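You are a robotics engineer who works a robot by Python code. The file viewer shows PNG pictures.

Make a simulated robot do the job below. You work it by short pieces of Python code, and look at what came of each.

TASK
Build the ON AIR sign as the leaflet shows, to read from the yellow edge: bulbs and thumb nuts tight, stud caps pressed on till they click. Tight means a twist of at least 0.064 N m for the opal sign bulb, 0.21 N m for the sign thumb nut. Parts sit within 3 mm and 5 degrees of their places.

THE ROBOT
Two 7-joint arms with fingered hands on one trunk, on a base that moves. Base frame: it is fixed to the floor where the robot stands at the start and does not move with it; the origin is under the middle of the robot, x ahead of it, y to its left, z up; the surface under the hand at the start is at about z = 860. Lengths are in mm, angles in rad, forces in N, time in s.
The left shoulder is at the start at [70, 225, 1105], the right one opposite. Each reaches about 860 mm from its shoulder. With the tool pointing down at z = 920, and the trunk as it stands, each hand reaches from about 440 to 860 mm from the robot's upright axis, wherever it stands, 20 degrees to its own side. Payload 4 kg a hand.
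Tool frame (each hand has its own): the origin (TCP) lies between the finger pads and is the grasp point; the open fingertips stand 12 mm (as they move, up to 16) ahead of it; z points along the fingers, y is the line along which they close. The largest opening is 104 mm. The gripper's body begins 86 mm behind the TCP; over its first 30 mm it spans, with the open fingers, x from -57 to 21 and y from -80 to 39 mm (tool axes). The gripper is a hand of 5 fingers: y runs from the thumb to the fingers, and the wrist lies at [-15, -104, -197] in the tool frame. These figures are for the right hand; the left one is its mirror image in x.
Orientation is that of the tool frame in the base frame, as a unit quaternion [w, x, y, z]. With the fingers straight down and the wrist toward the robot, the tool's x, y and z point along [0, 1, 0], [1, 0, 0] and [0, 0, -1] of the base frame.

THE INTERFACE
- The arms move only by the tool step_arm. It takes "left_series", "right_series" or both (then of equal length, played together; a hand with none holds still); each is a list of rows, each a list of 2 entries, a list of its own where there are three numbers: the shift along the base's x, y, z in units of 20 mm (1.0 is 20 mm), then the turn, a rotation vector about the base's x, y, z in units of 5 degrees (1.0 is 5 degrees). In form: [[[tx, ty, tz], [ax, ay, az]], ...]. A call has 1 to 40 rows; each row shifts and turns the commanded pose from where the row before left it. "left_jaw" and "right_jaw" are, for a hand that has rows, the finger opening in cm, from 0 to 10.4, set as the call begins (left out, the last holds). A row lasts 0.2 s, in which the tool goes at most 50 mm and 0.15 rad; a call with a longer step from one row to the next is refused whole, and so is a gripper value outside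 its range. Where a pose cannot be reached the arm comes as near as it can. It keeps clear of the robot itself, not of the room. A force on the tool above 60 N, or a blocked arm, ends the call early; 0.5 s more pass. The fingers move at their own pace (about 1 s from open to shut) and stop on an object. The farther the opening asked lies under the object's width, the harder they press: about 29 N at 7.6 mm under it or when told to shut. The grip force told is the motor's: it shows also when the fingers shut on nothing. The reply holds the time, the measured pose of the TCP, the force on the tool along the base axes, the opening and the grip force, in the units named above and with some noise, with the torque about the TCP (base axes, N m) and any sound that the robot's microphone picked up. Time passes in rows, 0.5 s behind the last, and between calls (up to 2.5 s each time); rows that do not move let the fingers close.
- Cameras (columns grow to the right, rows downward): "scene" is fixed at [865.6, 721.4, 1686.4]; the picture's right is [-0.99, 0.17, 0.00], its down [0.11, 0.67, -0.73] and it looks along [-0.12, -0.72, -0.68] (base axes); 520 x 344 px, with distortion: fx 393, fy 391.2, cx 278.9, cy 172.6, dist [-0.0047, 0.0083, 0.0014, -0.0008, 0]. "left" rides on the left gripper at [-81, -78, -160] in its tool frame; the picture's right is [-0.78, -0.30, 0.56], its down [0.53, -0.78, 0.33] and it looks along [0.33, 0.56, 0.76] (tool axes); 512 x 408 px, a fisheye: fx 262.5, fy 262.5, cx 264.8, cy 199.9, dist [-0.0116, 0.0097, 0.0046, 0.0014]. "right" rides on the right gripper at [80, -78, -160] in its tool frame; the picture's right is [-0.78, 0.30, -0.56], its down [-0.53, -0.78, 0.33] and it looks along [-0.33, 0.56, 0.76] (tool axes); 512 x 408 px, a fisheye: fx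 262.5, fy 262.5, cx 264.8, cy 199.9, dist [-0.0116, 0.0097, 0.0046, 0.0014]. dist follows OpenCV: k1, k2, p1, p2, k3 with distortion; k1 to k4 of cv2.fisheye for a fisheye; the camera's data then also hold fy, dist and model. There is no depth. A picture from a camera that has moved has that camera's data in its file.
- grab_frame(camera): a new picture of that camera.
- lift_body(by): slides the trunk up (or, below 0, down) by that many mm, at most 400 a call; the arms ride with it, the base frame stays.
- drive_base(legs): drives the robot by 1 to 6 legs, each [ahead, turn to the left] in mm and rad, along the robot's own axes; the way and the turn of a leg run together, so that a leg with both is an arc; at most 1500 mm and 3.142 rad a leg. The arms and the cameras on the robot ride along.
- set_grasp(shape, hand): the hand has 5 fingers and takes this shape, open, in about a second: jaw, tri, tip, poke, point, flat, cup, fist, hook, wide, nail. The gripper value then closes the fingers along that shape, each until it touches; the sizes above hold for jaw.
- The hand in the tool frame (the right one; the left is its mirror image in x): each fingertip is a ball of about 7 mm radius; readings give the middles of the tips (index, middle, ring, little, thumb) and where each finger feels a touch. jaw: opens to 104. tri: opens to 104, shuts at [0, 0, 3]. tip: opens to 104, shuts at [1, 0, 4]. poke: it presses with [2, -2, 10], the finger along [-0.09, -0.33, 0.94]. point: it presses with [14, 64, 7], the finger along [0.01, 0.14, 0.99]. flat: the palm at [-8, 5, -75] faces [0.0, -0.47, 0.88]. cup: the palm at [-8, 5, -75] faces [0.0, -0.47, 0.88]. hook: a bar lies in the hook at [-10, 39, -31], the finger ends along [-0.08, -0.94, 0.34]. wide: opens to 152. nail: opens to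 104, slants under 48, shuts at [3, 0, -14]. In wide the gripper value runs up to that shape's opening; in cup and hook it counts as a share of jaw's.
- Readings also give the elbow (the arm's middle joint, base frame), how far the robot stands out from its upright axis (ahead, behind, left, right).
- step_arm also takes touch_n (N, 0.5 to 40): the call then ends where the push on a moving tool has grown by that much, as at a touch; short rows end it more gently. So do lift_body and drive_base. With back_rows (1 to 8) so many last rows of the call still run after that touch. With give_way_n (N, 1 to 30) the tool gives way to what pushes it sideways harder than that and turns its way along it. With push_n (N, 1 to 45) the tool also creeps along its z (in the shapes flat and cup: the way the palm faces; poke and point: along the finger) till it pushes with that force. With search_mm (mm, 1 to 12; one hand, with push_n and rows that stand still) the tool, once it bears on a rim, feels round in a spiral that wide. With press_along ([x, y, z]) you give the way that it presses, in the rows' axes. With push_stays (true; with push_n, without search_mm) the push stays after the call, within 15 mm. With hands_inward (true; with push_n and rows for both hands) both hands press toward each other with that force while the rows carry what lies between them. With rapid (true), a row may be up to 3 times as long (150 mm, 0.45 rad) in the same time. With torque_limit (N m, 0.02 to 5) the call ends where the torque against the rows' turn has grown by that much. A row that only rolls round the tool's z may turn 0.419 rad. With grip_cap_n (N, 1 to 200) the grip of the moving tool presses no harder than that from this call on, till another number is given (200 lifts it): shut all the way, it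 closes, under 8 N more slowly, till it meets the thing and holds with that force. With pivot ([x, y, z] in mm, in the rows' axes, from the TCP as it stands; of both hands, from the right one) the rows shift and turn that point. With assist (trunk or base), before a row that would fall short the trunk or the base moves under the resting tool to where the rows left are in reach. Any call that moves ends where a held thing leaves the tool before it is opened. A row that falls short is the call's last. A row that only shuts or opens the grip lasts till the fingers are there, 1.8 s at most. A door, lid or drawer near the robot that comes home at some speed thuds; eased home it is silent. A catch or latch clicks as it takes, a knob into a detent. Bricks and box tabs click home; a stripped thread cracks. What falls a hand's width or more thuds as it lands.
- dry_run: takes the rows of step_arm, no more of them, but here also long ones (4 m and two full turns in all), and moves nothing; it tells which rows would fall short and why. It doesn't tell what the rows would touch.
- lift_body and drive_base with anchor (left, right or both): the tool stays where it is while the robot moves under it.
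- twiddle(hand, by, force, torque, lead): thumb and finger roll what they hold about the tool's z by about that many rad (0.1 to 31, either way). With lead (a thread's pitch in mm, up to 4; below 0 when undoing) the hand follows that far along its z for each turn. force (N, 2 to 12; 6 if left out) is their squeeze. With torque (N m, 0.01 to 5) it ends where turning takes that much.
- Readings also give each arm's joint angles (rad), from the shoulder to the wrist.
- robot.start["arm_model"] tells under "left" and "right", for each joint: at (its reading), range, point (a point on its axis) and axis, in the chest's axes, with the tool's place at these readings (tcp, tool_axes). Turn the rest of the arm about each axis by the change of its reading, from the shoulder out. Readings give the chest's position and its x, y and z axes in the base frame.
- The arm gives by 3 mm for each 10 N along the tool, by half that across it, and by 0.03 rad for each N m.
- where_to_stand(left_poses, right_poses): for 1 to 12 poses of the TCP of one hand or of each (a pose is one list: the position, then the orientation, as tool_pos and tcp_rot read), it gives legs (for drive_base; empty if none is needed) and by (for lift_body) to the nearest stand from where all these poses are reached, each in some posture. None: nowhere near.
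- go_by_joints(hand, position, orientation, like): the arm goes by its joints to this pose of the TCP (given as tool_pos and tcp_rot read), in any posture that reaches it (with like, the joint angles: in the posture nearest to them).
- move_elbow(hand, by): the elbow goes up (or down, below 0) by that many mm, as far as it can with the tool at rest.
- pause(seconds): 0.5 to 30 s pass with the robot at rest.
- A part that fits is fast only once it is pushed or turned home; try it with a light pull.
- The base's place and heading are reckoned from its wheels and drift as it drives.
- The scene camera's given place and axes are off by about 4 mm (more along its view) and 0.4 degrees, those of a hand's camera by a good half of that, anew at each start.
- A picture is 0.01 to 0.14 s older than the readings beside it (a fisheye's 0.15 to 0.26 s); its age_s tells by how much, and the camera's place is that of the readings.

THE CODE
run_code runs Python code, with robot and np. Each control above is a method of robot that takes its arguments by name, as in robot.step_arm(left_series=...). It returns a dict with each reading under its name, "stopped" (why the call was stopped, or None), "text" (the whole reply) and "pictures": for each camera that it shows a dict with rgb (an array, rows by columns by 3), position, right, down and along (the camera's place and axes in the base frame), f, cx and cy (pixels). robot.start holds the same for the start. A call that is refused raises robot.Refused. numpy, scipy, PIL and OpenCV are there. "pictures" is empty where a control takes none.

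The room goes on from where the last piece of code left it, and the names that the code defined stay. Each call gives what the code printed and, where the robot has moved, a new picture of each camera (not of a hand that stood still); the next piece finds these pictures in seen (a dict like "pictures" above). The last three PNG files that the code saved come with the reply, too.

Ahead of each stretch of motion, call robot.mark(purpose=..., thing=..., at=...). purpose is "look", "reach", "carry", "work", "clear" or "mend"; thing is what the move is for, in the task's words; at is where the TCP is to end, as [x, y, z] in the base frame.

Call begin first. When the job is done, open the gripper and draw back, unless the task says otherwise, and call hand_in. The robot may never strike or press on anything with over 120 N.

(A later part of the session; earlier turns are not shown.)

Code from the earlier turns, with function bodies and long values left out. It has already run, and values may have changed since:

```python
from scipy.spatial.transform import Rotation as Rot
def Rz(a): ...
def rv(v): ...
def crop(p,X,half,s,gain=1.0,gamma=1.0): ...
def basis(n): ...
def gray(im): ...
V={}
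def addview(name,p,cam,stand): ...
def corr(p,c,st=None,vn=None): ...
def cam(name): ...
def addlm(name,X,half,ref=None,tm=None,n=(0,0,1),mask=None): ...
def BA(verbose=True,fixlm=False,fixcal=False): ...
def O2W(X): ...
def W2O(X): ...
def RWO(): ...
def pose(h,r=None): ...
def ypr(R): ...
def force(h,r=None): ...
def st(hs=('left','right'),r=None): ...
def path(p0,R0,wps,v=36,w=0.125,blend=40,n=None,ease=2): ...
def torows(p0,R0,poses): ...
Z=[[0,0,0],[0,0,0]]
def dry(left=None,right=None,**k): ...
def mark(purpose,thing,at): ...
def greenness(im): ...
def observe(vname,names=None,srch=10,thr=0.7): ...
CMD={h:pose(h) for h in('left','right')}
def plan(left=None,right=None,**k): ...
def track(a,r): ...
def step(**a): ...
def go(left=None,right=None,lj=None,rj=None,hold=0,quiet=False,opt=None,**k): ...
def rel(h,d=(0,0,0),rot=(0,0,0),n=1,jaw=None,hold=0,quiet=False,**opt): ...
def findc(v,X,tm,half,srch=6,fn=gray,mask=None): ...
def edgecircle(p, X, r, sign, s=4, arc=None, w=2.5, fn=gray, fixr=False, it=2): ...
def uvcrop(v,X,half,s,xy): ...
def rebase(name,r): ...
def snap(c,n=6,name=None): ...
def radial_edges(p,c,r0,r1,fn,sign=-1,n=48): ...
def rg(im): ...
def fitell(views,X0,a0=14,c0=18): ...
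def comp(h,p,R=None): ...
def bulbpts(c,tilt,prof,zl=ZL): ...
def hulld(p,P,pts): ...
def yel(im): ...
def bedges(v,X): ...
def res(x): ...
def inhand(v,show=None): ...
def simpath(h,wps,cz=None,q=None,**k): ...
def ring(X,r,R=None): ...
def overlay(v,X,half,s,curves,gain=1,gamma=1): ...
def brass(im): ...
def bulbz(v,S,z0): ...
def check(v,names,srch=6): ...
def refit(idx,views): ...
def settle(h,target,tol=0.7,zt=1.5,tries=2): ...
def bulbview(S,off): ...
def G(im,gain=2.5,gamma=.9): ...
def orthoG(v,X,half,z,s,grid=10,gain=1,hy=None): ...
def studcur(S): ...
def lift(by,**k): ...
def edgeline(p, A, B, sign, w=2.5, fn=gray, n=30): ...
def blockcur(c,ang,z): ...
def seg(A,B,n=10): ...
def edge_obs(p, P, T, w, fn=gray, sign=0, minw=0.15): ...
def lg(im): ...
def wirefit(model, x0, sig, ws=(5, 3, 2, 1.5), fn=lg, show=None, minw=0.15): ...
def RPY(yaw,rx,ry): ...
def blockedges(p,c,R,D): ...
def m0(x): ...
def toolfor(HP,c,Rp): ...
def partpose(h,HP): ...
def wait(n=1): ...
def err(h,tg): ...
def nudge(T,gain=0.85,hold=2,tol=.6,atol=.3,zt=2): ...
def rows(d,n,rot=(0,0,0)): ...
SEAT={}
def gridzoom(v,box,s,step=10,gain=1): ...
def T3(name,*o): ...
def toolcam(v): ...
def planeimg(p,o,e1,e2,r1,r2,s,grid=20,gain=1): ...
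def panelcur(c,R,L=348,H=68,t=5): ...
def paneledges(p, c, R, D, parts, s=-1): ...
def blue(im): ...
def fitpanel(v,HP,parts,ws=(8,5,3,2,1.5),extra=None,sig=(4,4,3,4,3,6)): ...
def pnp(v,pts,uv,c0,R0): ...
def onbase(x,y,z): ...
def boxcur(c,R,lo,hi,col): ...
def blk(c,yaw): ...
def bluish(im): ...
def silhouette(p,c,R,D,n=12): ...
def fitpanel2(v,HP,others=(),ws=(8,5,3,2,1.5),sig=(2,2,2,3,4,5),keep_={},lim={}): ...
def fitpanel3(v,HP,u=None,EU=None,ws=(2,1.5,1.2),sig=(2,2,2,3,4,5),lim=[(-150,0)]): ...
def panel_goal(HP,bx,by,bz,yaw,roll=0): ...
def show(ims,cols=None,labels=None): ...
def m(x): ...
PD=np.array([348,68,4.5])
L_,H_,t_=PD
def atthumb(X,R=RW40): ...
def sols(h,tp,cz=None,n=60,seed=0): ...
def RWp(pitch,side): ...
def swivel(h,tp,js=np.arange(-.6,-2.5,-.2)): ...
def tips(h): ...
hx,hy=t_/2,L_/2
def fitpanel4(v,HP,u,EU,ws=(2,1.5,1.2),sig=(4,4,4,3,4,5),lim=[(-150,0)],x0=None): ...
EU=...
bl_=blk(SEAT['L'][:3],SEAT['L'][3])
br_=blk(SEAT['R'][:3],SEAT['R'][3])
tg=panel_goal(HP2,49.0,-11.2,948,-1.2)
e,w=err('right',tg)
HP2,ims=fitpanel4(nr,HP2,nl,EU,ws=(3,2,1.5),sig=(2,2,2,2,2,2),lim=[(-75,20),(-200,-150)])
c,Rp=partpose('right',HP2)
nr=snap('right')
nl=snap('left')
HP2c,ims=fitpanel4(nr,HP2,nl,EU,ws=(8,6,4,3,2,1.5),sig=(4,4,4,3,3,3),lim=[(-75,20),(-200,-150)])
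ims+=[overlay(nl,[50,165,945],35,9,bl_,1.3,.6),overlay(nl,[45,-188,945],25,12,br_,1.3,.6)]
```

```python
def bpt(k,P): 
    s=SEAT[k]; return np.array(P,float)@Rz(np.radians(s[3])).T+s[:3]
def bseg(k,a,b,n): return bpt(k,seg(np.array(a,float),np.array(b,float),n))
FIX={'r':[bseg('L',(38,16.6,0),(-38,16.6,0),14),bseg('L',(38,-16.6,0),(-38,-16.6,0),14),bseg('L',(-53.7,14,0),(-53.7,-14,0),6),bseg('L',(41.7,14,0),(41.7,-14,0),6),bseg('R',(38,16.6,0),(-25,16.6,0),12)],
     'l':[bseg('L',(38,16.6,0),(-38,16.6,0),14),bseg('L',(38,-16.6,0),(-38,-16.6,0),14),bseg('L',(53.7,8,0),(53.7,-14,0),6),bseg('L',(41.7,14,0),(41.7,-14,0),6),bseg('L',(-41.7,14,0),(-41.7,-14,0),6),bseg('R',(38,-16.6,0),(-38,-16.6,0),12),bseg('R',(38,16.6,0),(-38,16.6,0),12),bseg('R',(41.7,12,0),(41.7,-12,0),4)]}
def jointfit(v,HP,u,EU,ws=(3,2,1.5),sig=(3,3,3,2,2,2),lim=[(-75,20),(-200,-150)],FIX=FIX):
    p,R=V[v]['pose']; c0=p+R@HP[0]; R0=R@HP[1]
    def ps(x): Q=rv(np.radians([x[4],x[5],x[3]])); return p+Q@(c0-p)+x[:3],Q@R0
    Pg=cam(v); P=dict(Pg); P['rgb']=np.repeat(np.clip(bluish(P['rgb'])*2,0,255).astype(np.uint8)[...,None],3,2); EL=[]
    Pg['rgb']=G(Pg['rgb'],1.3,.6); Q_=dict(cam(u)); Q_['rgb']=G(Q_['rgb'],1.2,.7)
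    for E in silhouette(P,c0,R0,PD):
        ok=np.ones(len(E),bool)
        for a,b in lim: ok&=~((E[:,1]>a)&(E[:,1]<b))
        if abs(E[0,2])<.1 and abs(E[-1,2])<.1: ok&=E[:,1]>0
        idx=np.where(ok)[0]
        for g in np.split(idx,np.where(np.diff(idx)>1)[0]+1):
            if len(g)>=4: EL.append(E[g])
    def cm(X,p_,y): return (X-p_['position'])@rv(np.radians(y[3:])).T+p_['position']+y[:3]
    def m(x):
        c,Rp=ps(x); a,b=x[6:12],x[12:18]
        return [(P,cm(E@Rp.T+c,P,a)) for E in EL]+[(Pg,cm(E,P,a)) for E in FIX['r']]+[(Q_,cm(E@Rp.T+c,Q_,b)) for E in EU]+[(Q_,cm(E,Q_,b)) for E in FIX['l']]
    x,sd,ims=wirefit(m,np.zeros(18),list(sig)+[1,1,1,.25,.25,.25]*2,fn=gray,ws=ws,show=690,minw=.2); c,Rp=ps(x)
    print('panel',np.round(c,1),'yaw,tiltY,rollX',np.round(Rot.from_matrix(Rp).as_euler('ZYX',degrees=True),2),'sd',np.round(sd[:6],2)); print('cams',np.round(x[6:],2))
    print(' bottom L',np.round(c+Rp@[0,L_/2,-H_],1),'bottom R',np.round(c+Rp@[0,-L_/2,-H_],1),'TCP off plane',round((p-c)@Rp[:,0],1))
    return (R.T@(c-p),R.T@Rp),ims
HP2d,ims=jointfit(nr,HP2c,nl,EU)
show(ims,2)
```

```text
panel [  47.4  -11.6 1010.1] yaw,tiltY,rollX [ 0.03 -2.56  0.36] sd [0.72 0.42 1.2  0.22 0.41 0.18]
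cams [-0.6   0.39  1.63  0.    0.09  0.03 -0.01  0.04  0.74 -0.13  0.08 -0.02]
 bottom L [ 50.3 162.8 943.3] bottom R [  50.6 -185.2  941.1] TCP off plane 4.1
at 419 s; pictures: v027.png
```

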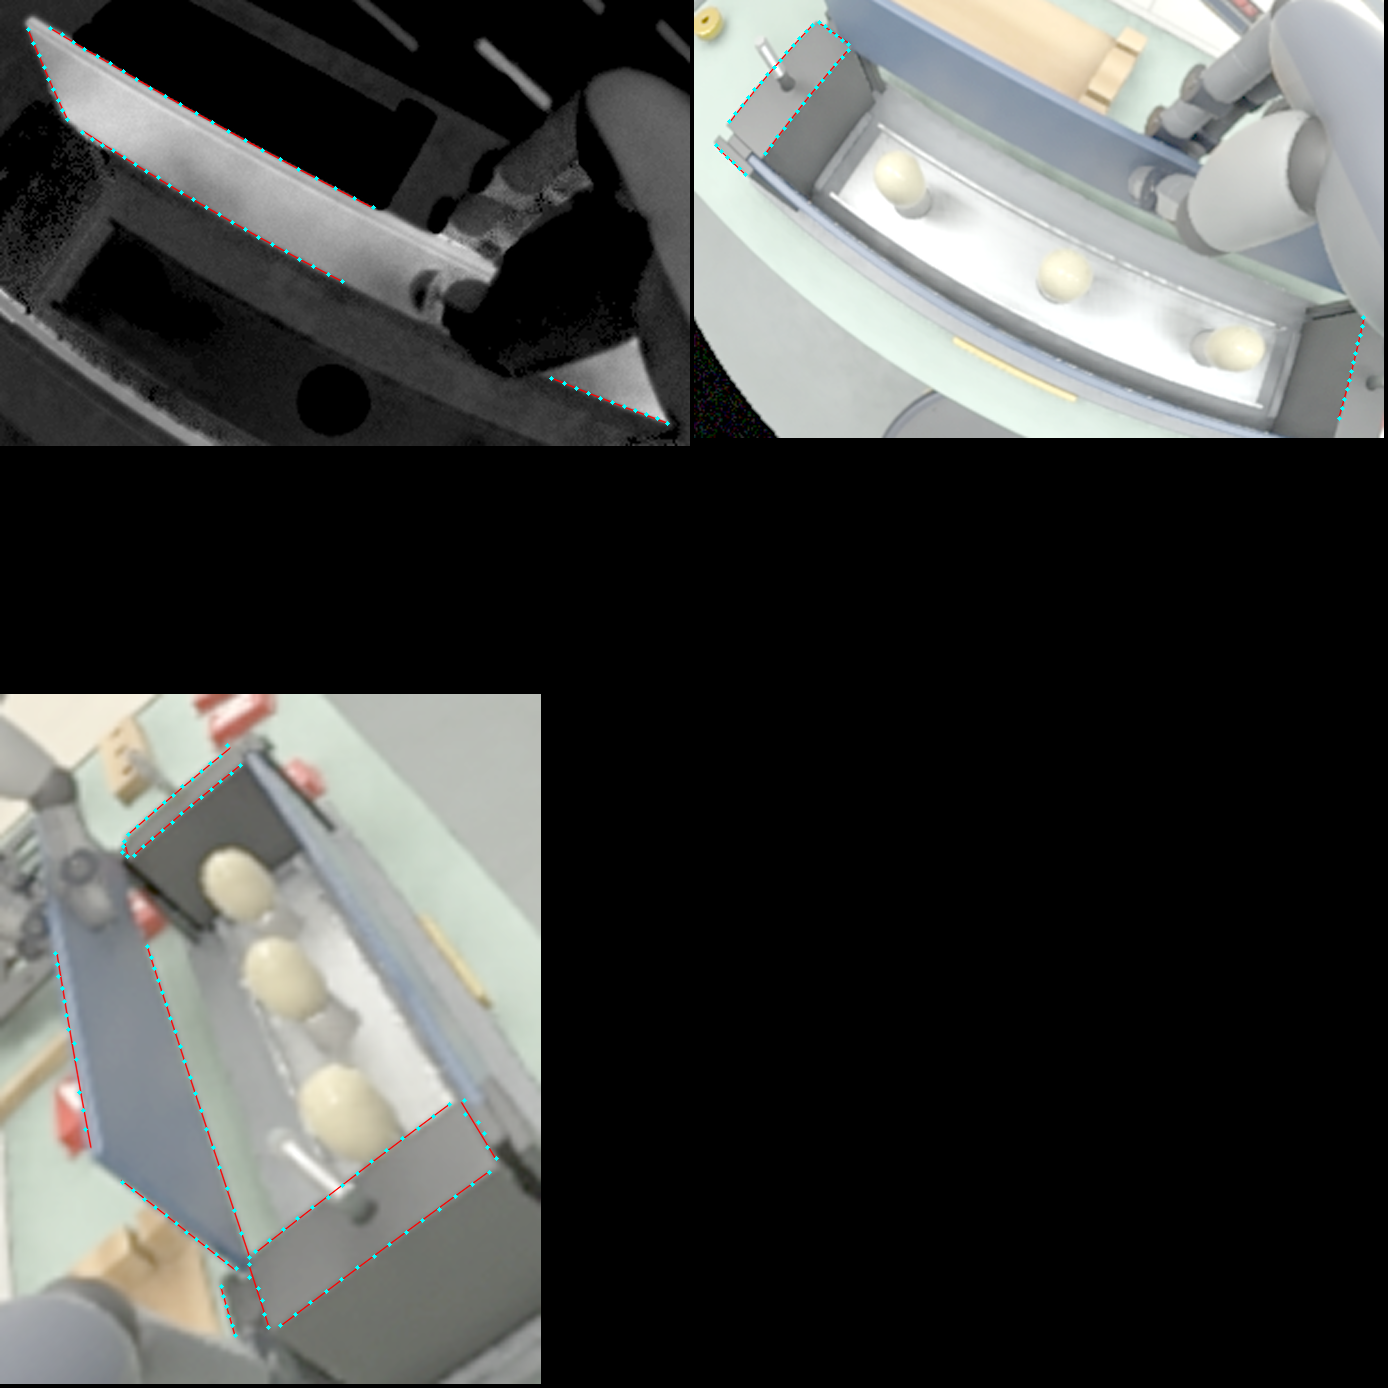

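```python
HP2=HP2d
tg=panel_goal(HP2,49.4,-11.2,945.5,-1.15)
mark('mend','back side panel',tg[0])
e,w=err('right',tg); print(e,w, CMD['right'][0]-pose('right')[0])
step(right_series=rows([0,0,e[2]*.7],1)+rows([e[0],e[1],e[2]*.3],2,w)+[Z]*3); wait()
print(err('right',tg)); st('right')
nr=snap('right'); nl=snap('left')
HP2,ims=jointfit(nr,HP2,nl,EU,ws=(4,3,2,1.5))
show(ims[:1]+ims[2:],2)
```

```text
[1.21782011 0.23376607 3.23438415] [-0.3329912   2.56516744 -1.19079214] [-0.07745449 -0.0632519  -0.1       ]
(array([-1.15998582,  0.61591649,  0.93438415]), array([ 0.03258078,  0.13259846, -0.48072111]))
right p [ 54.4 -21.4 998.8] ypr [ 2.9  1.  17.7] F [-0.3 -0.8 -1.7] T [-0.05  0.01  0.  ] gap 0.0 grip 29.0 elb [  29. -382. 1290.] q [ 1.82  0.12 -1.88  2.1  -2.25  1.25 -0.91]
  stopped: None | clock: 420.9 | left_mean force: [-0.24, 0.17, 0.19] | right_mean force: [-0.4, -0.14, -1.67] | right_touch: [[6.4, -2.0, 3.7], [-10.8, -2.7, 3.1], [-28.4, -5.5, 0.3], -, [-0.3, -8.2, 1.6]] | chest z 1212.0
panel [  51.   -12.3 1011.9] yaw,tiltY,rollX [-0.37  0.1   0.52] sd [0.68 0.4  1.1  0.21 0.39 0.18]
cams [-0.54  0.35  0.9   0.02  0.07  0.01  0.33 -0.15  0.32 -0.16  0.1  -0.02]
 bottom L [ 52.  162.3 945.5] bottom R [  49.7 -185.7  942.3] TCP off plane 3.5
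at 421 s; pictures: scene, right, v028.png
```

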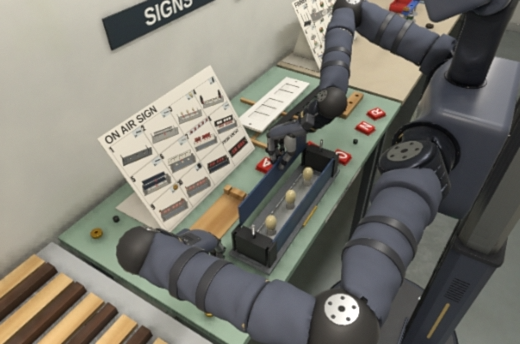

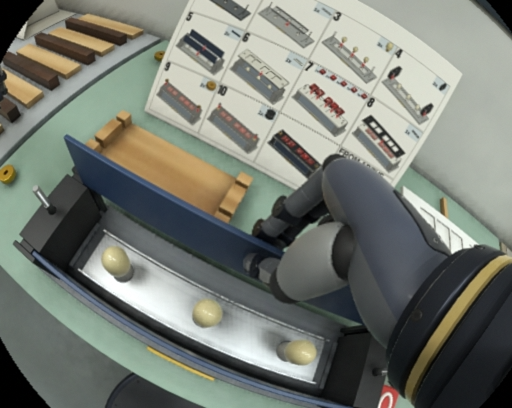

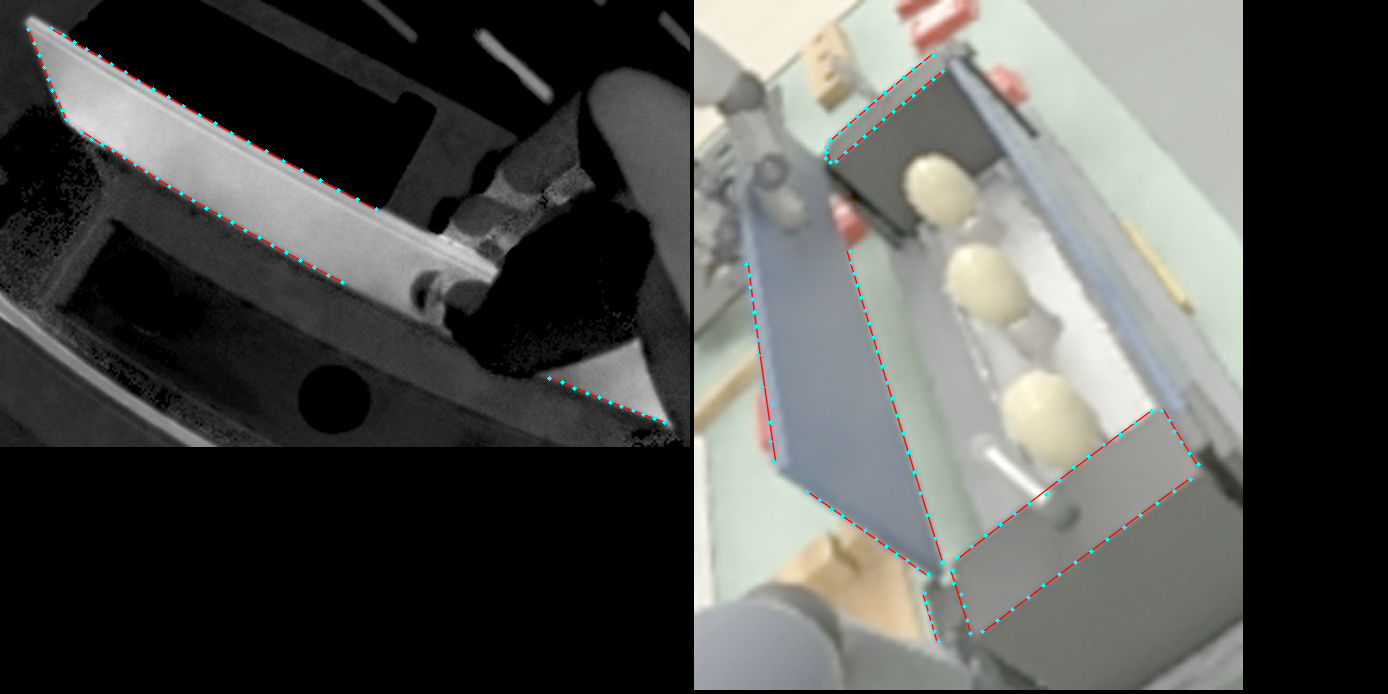

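```python
tg=panel_goal(HP2,49.4,-11.3,945.0,-1.15)
e,w=err('right',tg); print(e,w, CMD['right'][0]-pose('right')[0])
step(right_series=rows(e*.85,1,w*.9)+[Z]*3); wait()
print(err('right',tg)); st('right')
nr=snap('right'); nl=snap('left')
HP2,ims=jointfit(nr,HP2,nl,EU,ws=(3,2,1.5))
show(ims[:1]+ims[2:],2)
```

```text
[-1.67713141  0.85924488  1.18090754] [-0.51846516 -0.09120664 -0.78018698] [-1.23744031  0.5526646   0.83438415]
(array([-0.91810865, -0.07020896,  0.68090754]), array([-0.37103161, -0.14942953, -0.01093957]))
right p [ 53.7 -20.5 999.3] ypr [ 2.1  0.9 17.6] F [ 0.3 -0.  -2.4] T [-0.05 -0.02 -0.02] gap 0.0 grip 29.3 elb [  29. -379. 1289.] q [ 1.82  0.11 -1.87  2.1  -2.25  1.26 -0.89]
  stopped: None | clock: 422.3 | left_mean force: [0.2, -0.16, -0.1] | right_mean force: [-0.09, -0.08, -1.45] | right_touch: [[6.1, -2.3, 4.4], [-11.3, -3.5, 3.0], [-28.5, -4.9, -0.2], -, [-0.4, -8.2, 1.8]] | chest z 1212.0
panel [  49.9  -10.7 1012.8] yaw,tiltY,rollX [-1.16  0.09  0.33] sd [0.69 0.39 1.08 0.21 0.38 0.18]
cams [-0.34  0.1   0.75  0.03  0.04 -0.1   0.35 -0.12  0.5  -0.14  0.05 -0.09]
 bottom L [ 53.4 163.6 945.8] bottom R [  46.3 -184.3  943.8] TCP off plane 3.9
at 422 s; pictures: scene, v029.png
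```

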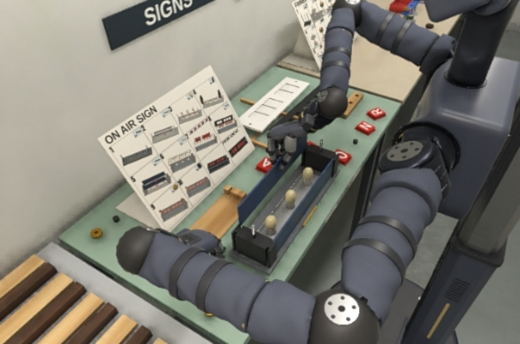

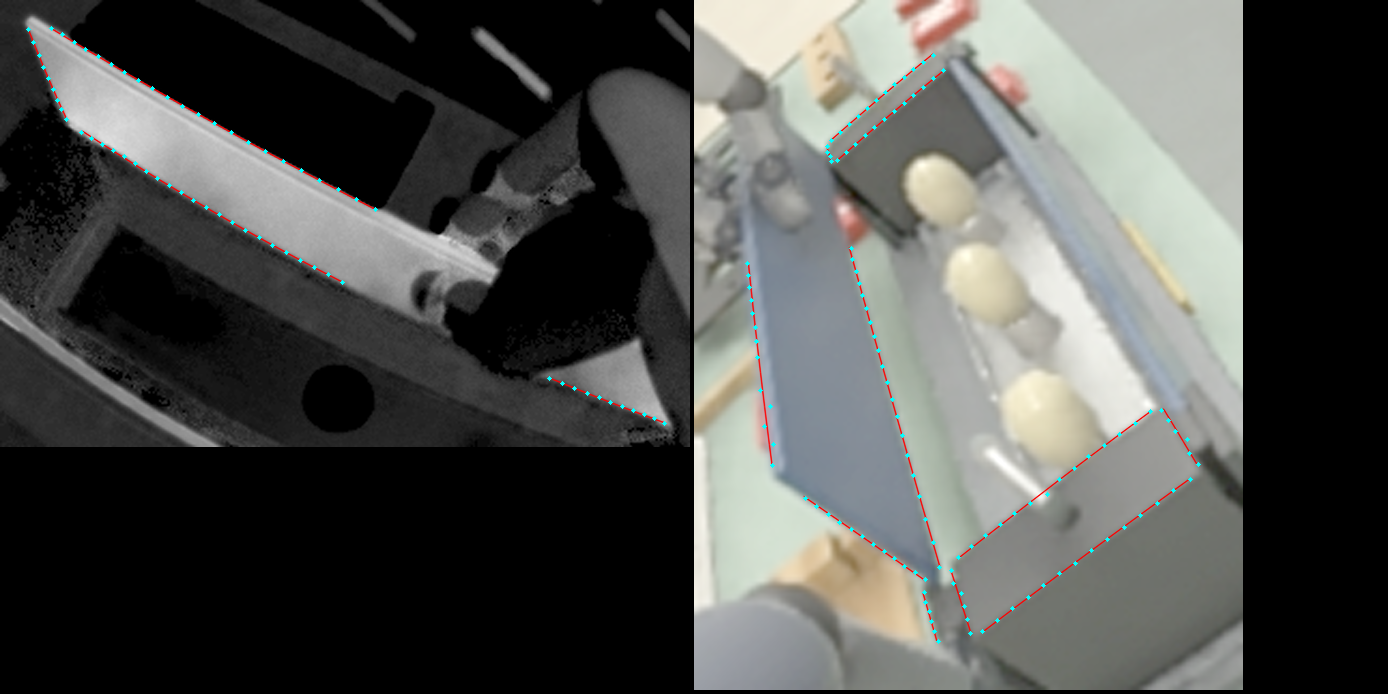

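```python
mark('carry','back side panel',pose('right')[0]+[0,0,-71])
print(CMD['right'][0]-pose('right')[0])
r=step(right_series=rows([0.5,-0.8,-2],1)+rows([0,0,-8],4)+rows([0,0,-10],3)+[Z],touch_n=2.2); st('right')
c,Rp=partpose('right',HP2); print(np.round(c+Rp@[0,L_/2,-H_],1),np.round(c+Rp@[0,-L_/2,-H_],1))
```

```text
[-1.90397924  0.3535689   1.33815556]
right p [ 52.6 -21.4 981.1] ypr [ 2.   0.9 17.4] F [-0.4  0.7 -1.1] T [-0.17 -0.02  0.04] gap 0.0 grip 28.9 elb [  33. -375. 1275.] q [ 1.79  0.1  -1.91  2.09 -2.3   1.26 -0.87]
  stopped: None | clock: 424.6 | right_touch: [[5.9, -1.7, 3.9], [-10.7, -4.3, 2.9], [-27.9, -4.4, -1.0], -, [0.2, -8.3, 2.1]] | right joints allow a turn about the tool's z of: [4.712, -2.967] | chest z 1212.0
[ 52.8 162.6 927.1] [  44.8 -185.3  926.1]
at 425 s; pictures: scene, right
```

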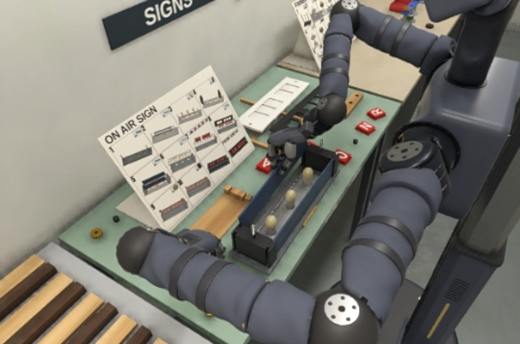

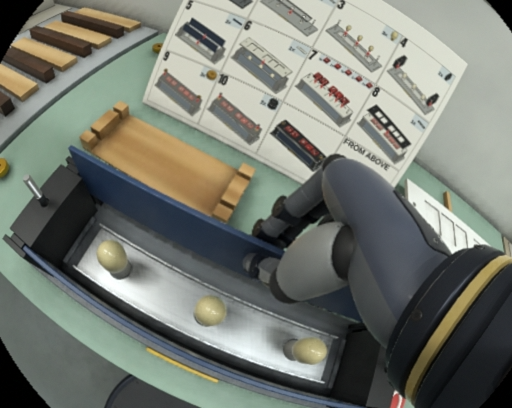

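```python
nr=snap('right'); nl=snap('left')
c,Rp=partpose('right',HP2)
# start from a rolled guess
p,R=pose('right'); Q=rv([np.radians(-4),0,0]); HPg=(R.T@(Q@(c-p)),R.T@Q@Rp)
FIX2={'r':[FIX['r'][i] for i in (0,1,2,4)],'l':FIX['l']}
HP2e,ims=jointfit(nr,HPg,nl,EU[:2],ws=(8,6,4,3,2,1.5),sig=(3,3,3,2,2,4),FIX=FIX2)
ims=ims[:1]+ims[2:]+[overlay(nr,[45,-180,942],40,8,br_,1.3,.6),overlay(nl,[45,-188,945],25,12,br_,1.3,.6)]
show(ims,2)
```

```text
panel [ 49.5 -12.6 994.1] yaw,tiltY,rollX [-0.99  0.7  -3.74] sd [0.93 1.69 1.72 0.23 0.5  0.29]
cams [-0.76 -0.47  1.6   0.11  0.19 -0.27 -0.39  0.17  0.67 -0.13 -0.01 -0.07]
 bottom L [ 51.5 156.6 914.9] bottom R [  45.8 -190.6  937.6] TCP off plane 3.4
at 425 s; pictures: v030.png
```

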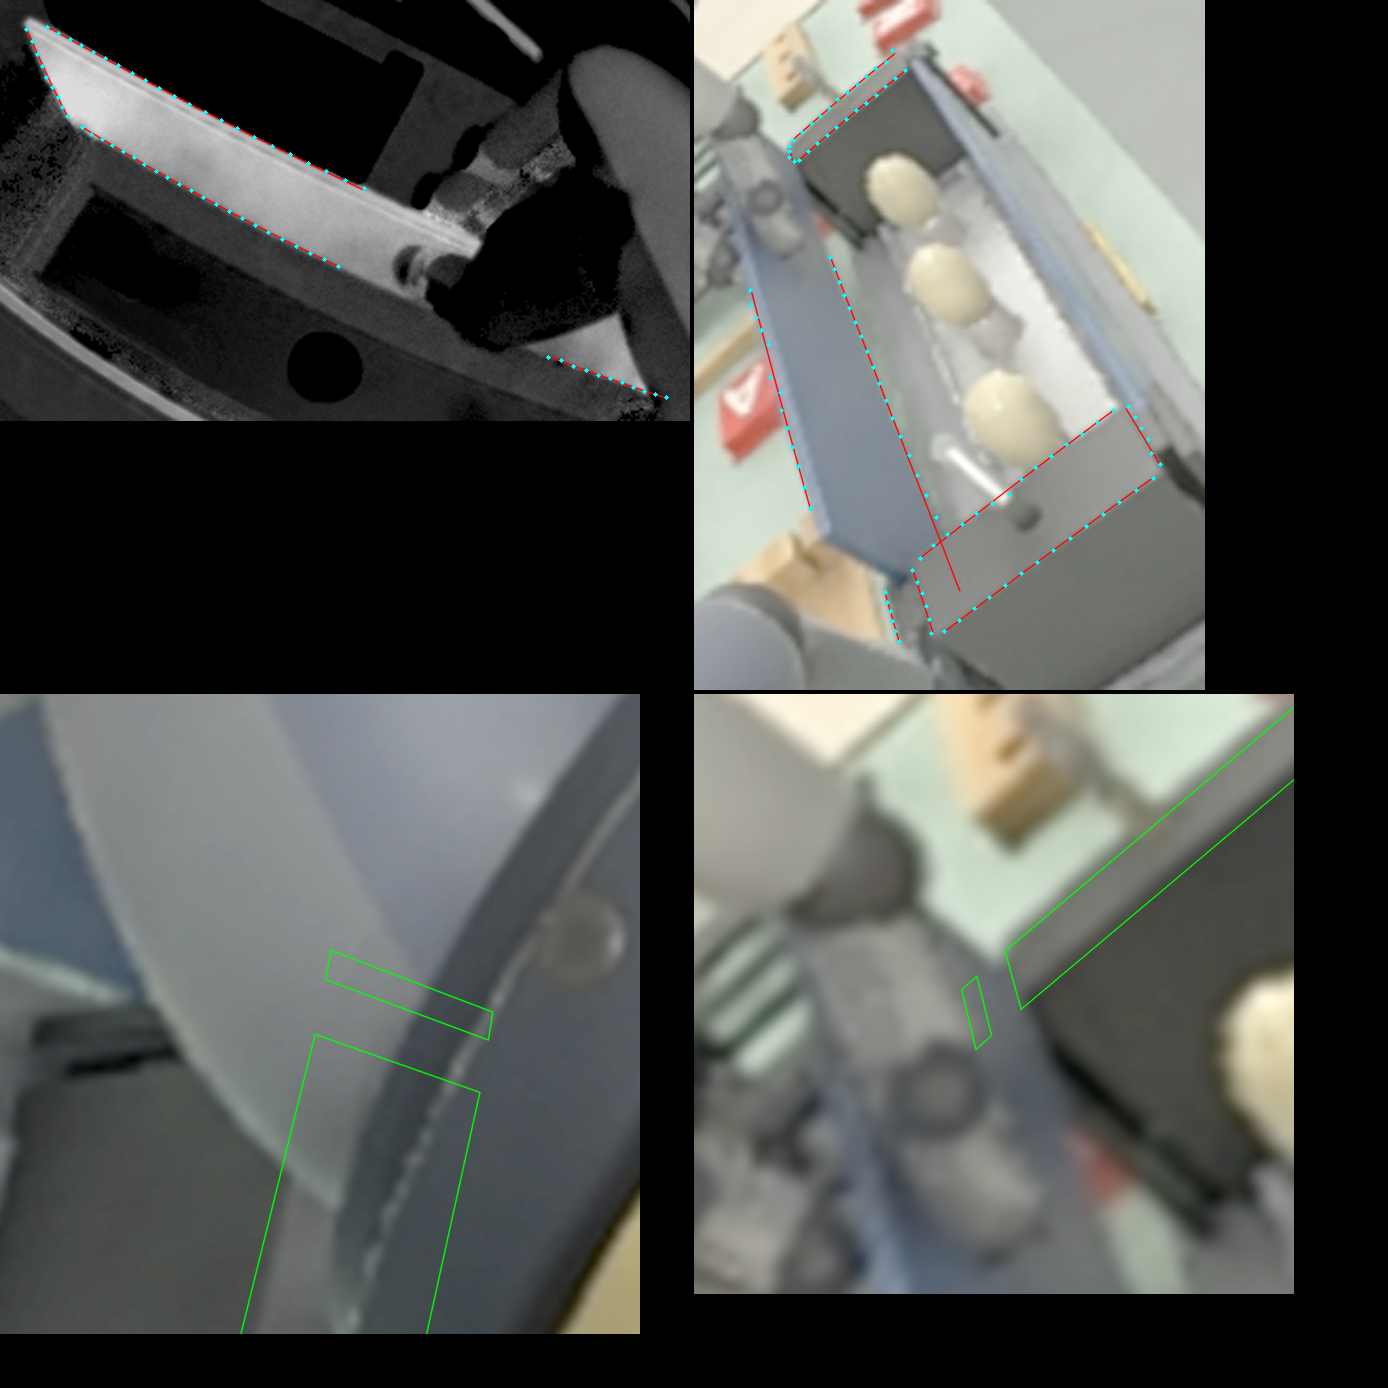

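```python
c,Rp=partpose('right',HP2e)
pc=boxcur(c,Rp,[-hx,-hy,-H_],[hx,hy,0],(255,0,0))
print(cam(nl)['position'],cam(nr)['position'])
nl2=snap('left',n=16)
a=overlay(nl2,[45,-188,945],22,15,br_+pc,1.3,.6); b=crop(cam(nl2),[45,-188,945],22,15,1.6,.7)
P=dict(cam(nl2)); P['rgb']=np.repeat(np.clip(bluish(P['rgb'])*4,0,255).astype(np.uint8)[...,None],3,2); d=crop(P,[45,-188,945],22,15)
ns=snap('scene',n=16); e=overlay(ns,[45,-188,945],22,15,br_+pc,1.3,.6)
show([a,b,d,e],2)
```

```text
[ -62.18540043  414.24941829 1161.02169896] [ -29.36913458    6.06809793 1157.91501742]
at 425 s; pictures: v031.png
```

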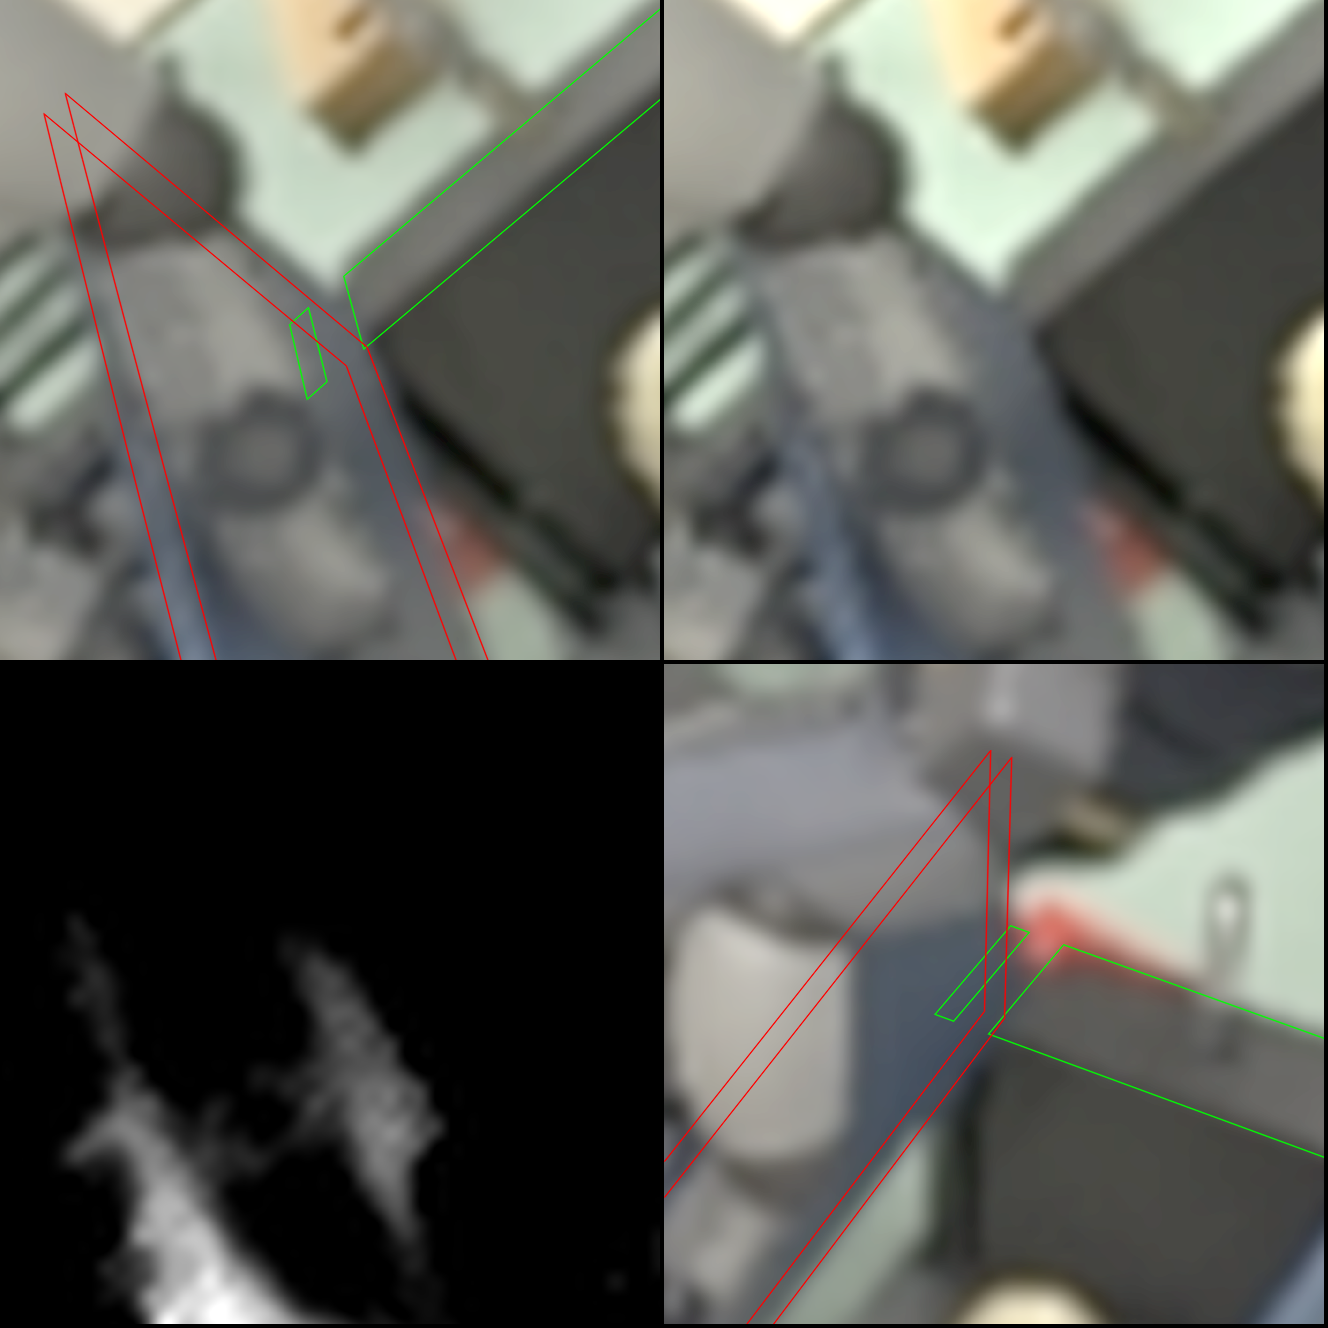

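```python
def jointfit2(v,c0,R0,piv,u,EU,ws=(3,2,1.5),sig=(3,3,3,2,2,2),lim=[(-75,20),(-200,-150)],FIX=FIX):
    p,R=V[v]['pose']
    def ps(x): Q=rv(np.radians([x[4],x[5],x[3]])); return piv+Q@(c0-piv)+x[:3],Q@R0
    Pg=dict(cam(v)); P=dict(Pg); P['rgb']=np.repeat(np.clip(bluish(P['rgb'])*2,0,255).astype(np.uint8)[...,None],3,2); EL=[]
    Pg['rgb']=G(Pg['rgb'],1.3,.6); Q_=dict(cam(u)); Q_['rgb']=G(Q_['rgb'],1.2,.7)
    for E in silhouette(P,c0,R0,PD):
        ok=np.ones(len(E),bool)
        for a,b in lim: ok&=~((E[:,1]>a)&(E[:,1]<b))
        if abs(E[0,2])<.1 and abs(E[-1,2])<.1: ok&=E[:,1]>0
        idx=np.where(ok)[0]
        for g in np.split(idx,np.where(np.diff(idx)>1)[0]+1):
            if len(g)>=4: EL.append(E[g])
    def cm(X,p_,y): return (X-p_['position'])@rv(np.radians(y[3:])).T+p_['position']+y[:3]
    def m(x):
        c,Rp=ps(x); a,b=x[6:12],x[12:18]
        return [(P,cm(E@Rp.T+c,P,a)) for E in EL]+[(Pg,cm(E,P,a)) for E in FIX['r']]+[(Q_,cm(E@Rp.T+c,Q_,b)) for E in EU]+[(Q_,cm(E,Q_,b)) for E in FIX['l']]
    x,sd,ims=wirefit(m,np.zeros(18),list(sig)+[1,1,1,.25,.25,.25]*2,fn=gray,ws=ws,show=690,minw=.2); c,Rp=ps(x)
    print('panel',np.round(c,1),'yaw,tiltY,rollX',np.round(Rot.from_matrix(Rp).as_euler('ZYX',degrees=True),2),'sd',np.round(sd[:6],2)); print('cams',np.round(x[6:],2))
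    print(' bottom L',np.round(c+Rp@[0,L_/2,-H_],1),'bottom R',np.round(c+Rp@[0,-L_/2,-H_],1),'TCP off plane',round((p-c)@Rp[:,0],1))
    return (R.T@(c-p),R.T@Rp),ims
c,Rp=partpose('right',HP2e); bR=c+Rp@[0,-hy,-H_]; bL=c+Rp@[0,hy,-H_]
Q=rv([np.radians(-0.7),0,0]); c0=bL+Q@(c-bL); R0=Q@Rp; piv=c0+R0@[0,-hy,-H_]; print(piv)
EU2=[EU[0],seg(np.array([-hx,110,-H_]),np.array([-hx,-60,-H_]),16),seg(np.array([-hx,-hy,-42.]),np.array([-hx,-hy,-58]),5),seg(np.array([hx,hy,-4.]),np.array([hx,hy,-28]),6)]
HP2f,ims=jointfit2(nr,c0,R0,piv,nl2,EU2,ws=(3,2,1.5),sig=(3,3,.4,2,2,2),FIX=FIX2)
show(ims[:1]+ims[2:],2)
```

```text
[  45.75294263 -190.30450475  941.82137344]
panel [ 49.6  -8.7 994.3] yaw,tiltY,rollX [-1.59  0.86 -5.04] sd [0.59 0.38 0.39 0.1  0.1  0.18]
cams [-0.73 -0.16  1.57  0.05  0.18 -0.19 -0.11  0.39  0.84 -0.12 -0.03 -0.12]
 bottom L [ 53.  158.6 911.3] bottom R [  43.8 -187.9  941.9] TCP off plane 3.6
at 425 s; pictures: v032.png
```

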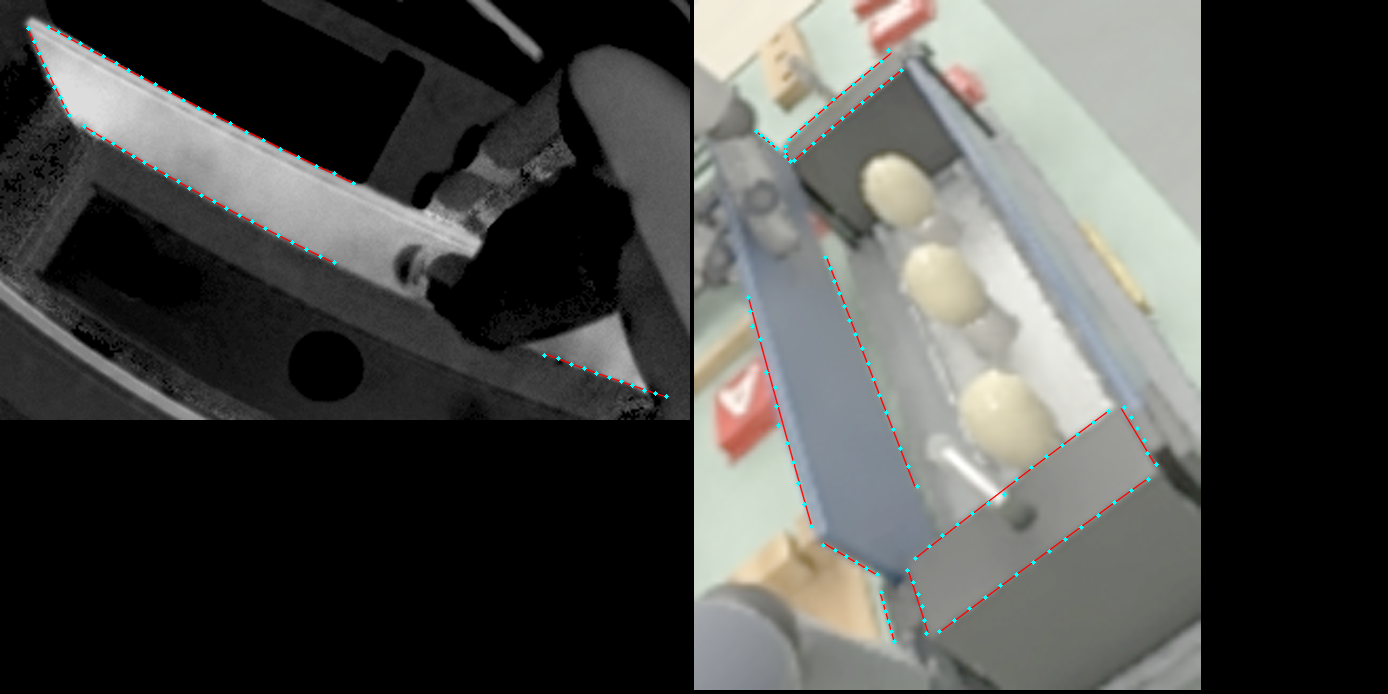

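```python
HP2=HP2f
tg=panel_goal(HP2,49.8,-10.7,940.3,-1.1,roll=-1.2)
mark('mend','back side panel',tg[0])
e,w=err('right',tg); print(e,w, CMD['right'][0]-pose('right')[0])
step(right_series=rows([0,0,2],1)+rows(e-[0,0,2],3,w)+[Z]*3); wait()
print(err('right',tg)); st('right')
nr=snap('right'); nl=snap('left',n=12)
c,Rp=partpose('right',HP2)
EU3=[EU[0],seg(np.array([-hx,150,-H_]),np.array([-hx,-60,-H_]),18),seg(np.array([-hx,-hy,-46.]),np.array([-hx,-hy,-58]),4),seg(np.array([hx,hy,-8.]),np.array([hx,hy,-52]),8)]
HP2g,ims=jointfit2(nr,c,Rp,pose('right')[0],nl,EU3,ws=(3,2,1.5),sig=(1,1,1,1,1,1),FIX=FIX2)
c,Rp=partpose('right',HP2g)
show(ims[:1]+ims[2:]+[overlay(nl,[45,-188,945],22,15,br_+boxcur(c,Rp,[-hx,-hy,-H_],[hx,hy,0],(255,0,0)),1.3,.6)],2)
```

```text
[ 0.59232584  0.35779304 13.22295932] [ 3.81894607 -0.94691874  0.46145647] [-0.31961643  0.43909545 -0.46184444]
(array([-0.27255659,  0.94258222,  0.72295932]), array([ 0.09470749, -0.13651891,  0.26372344]))
right p [ 53.5 -22.  993.6] ypr [ 2.1  1.9 21.1] F [ 0.2  0.3 -1.6] T [-0.15 -0.01  0.03] gap 0.0 grip 28.6 elb [  33. -388. 1275.] q [ 1.78  0.14 -1.89  2.13 -2.35  1.25 -0.84]
  stopped: None | clock: 426.8 | left_mean force: [0.27, -0.5, -0.04] | right_mean force: [-0.33, -0.29, -0.83] | right_touch: [[6.8, -1.7, 3.4], [-11.3, -4.0, 3.0], [-27.4, -4.3, -1.0], -, [0.9, -7.4, 2.3]] | chest z 1212.0
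panel [  49.4  -10.4 1007.7] yaw,tiltY,rollX [-1.57  0.21 -0.65] sd [0.37 0.38 0.51 0.1  0.2  0.17]
cams [-0.44 -0.31  1.46 -0.07  0.08 -0.23 -0.1   0.47  0.94 -0.12  0.02 -0.11]
 bottom L [ 53.9 162.8 937.7] bottom R [  44.4 -185.1  941.6] TCP off plane 4.4
at 427 s; pictures: scene, right, v033.png
```

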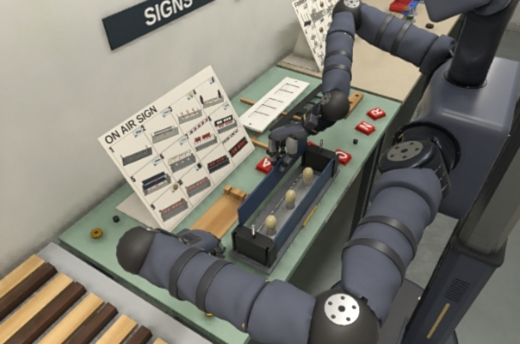

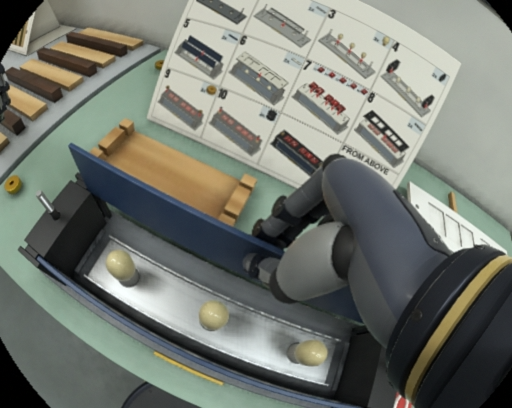

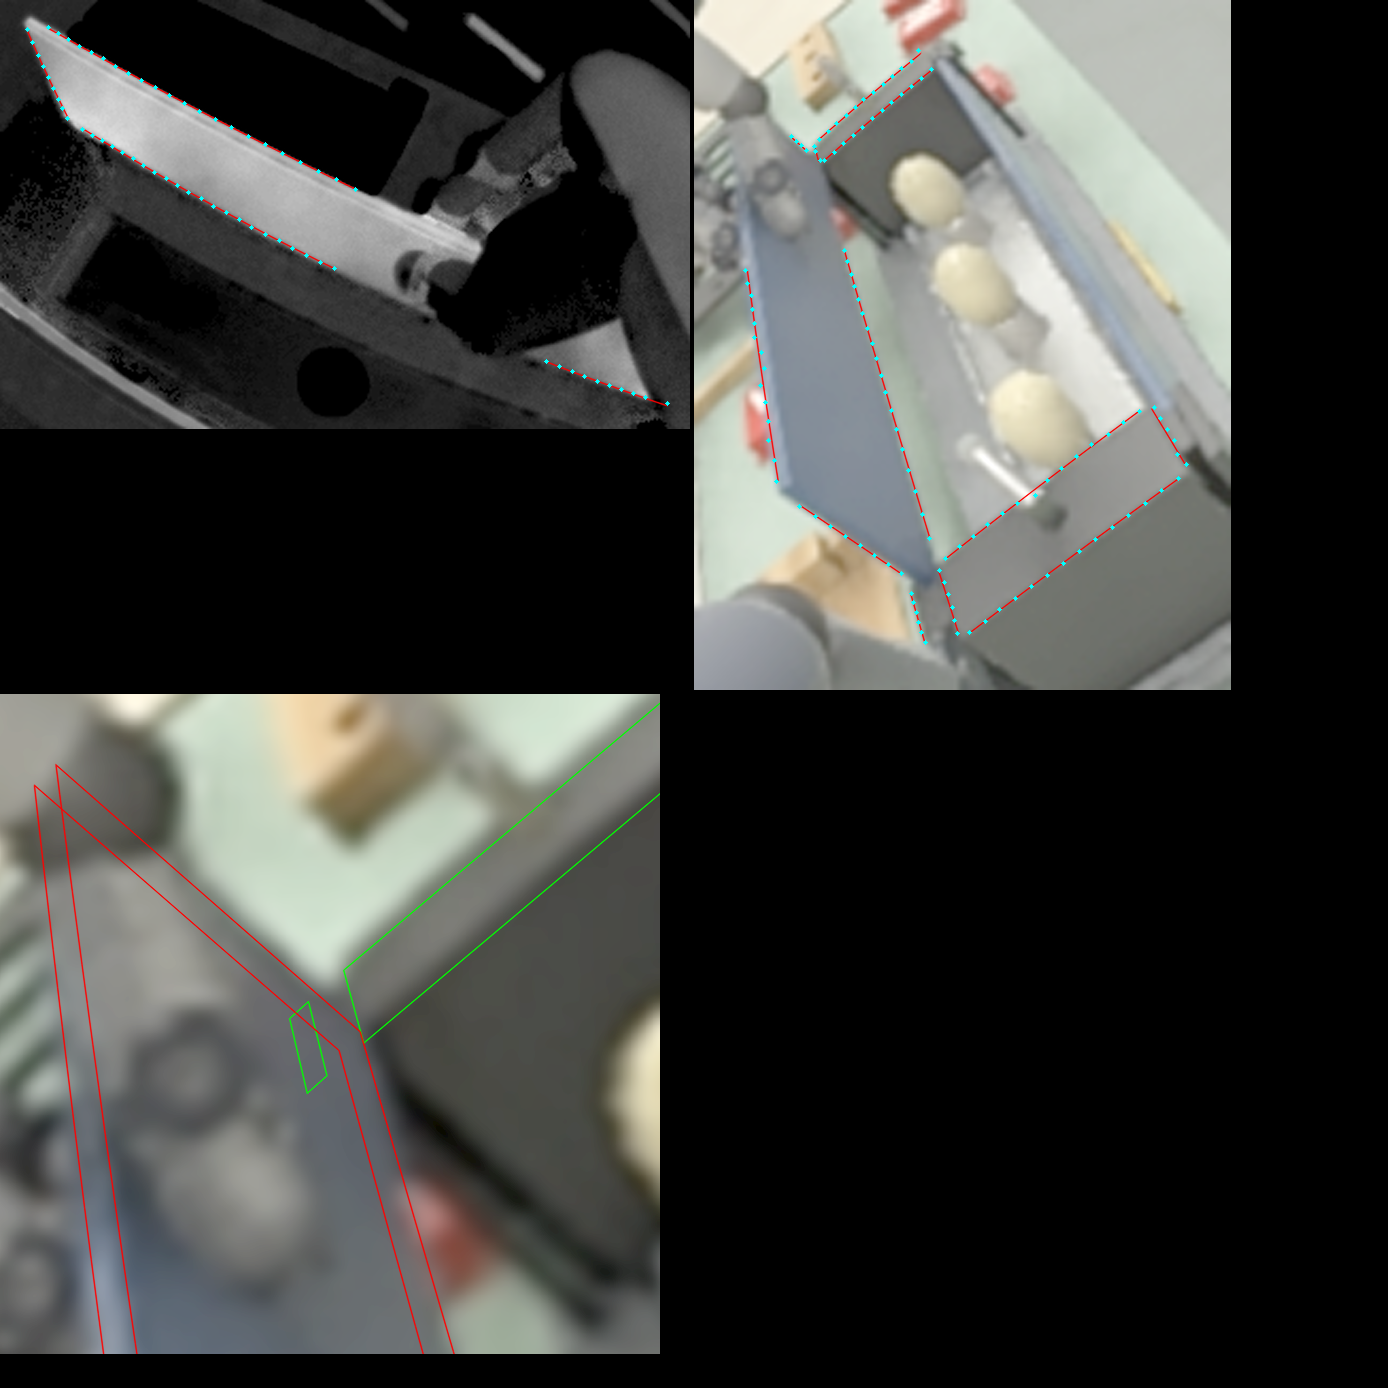

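```python
HP2=HP2g
mark('work','back side panel',pose('right')[0]+[2,0,0])
step(right_series=rows([2.0,0.4,0],3,[0,0,0.7])+[Z]*2); wait(); st('right')
```

```text
right p [ 56.1 -21.5 994.5] ypr [ 3.1  1.9 21. ] F [-1.   0.6 -1.3] T [-0.01  0.03 -0.11] gap 0.0 grip 28.8 elb [  29. -392. 1277.] q [ 1.79  0.15 -1.9   2.13 -2.35  1.23 -0.86]
  stopped: None | clock: 428.6 | left_mean force: [0.01, -0.14, 0.16] | right_mean force: [-0.26, -0.02, -1.69] | right_touch: [[6.1, -2.4, 4.4], [-10.6, -3.9, 2.5], [-27.9, -4.0, -0.3], -, [-0.3, -7.9, 1.8]] | chest z 1212.0
at 429 s; pictures: scene
```

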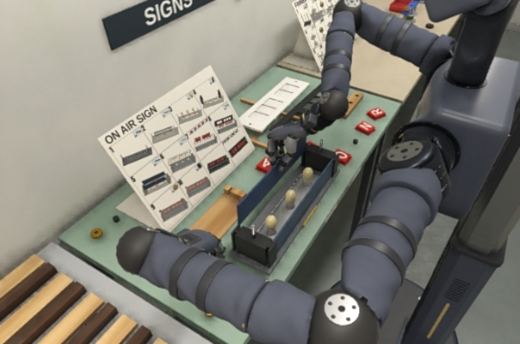

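```python
mark('carry','back side panel',pose('right')[0]+[-1.5,0,-66])
r=step(right_series=rows([0,0,-3],1)+rows([-1.3,0,-7],2,[0,0,-0.4])+rows([0,0,-50],10)+rows([0,0,-9],4)+[Z],touch_n=4); st('right')
c,Rp=partpose('right',HP2); print(np.round(c+Rp@[0,L_/2,-H_],1),np.round(c+Rp@[0,-L_/2,-H_],1))
```

```text
right p [ 55.  -21.1 958.3] ypr [ 2.5  1.8 21.1] F [ 0.  -0.5 -1. ] T [ 0.15 -0.04 -0.04] gap 0.0 grip 29.4 elb [  35. -387. 1249.] q [ 1.71  0.13 -1.96  2.1  -2.45  1.23 -0.81]
  stopped: stopped in row 10 (right hand): the force on the tool changed by as much as was asked; the commanded pose now lies on the row's line, as far along as the tool got | clock: 431.1 | right_touch: [[6.4, -2.1, 3.9], [-10.8, -3.8, 3.0], [-27.5, -4.6, -0.3], -, [0.2, -7.8, 1.9]] | right joints allow a turn about the tool's z of: [4.887, -2.967] | stopped in row 10 (right hand): the force on the tool changed by as much as was asked; the commanded pose now lies on the row's line, as far along as the tool got | chest z 1211.9
[ 54.1 163.7 902.6] [  47.2 -184.2  906.2]
at 431 s; pictures: scene, right
```

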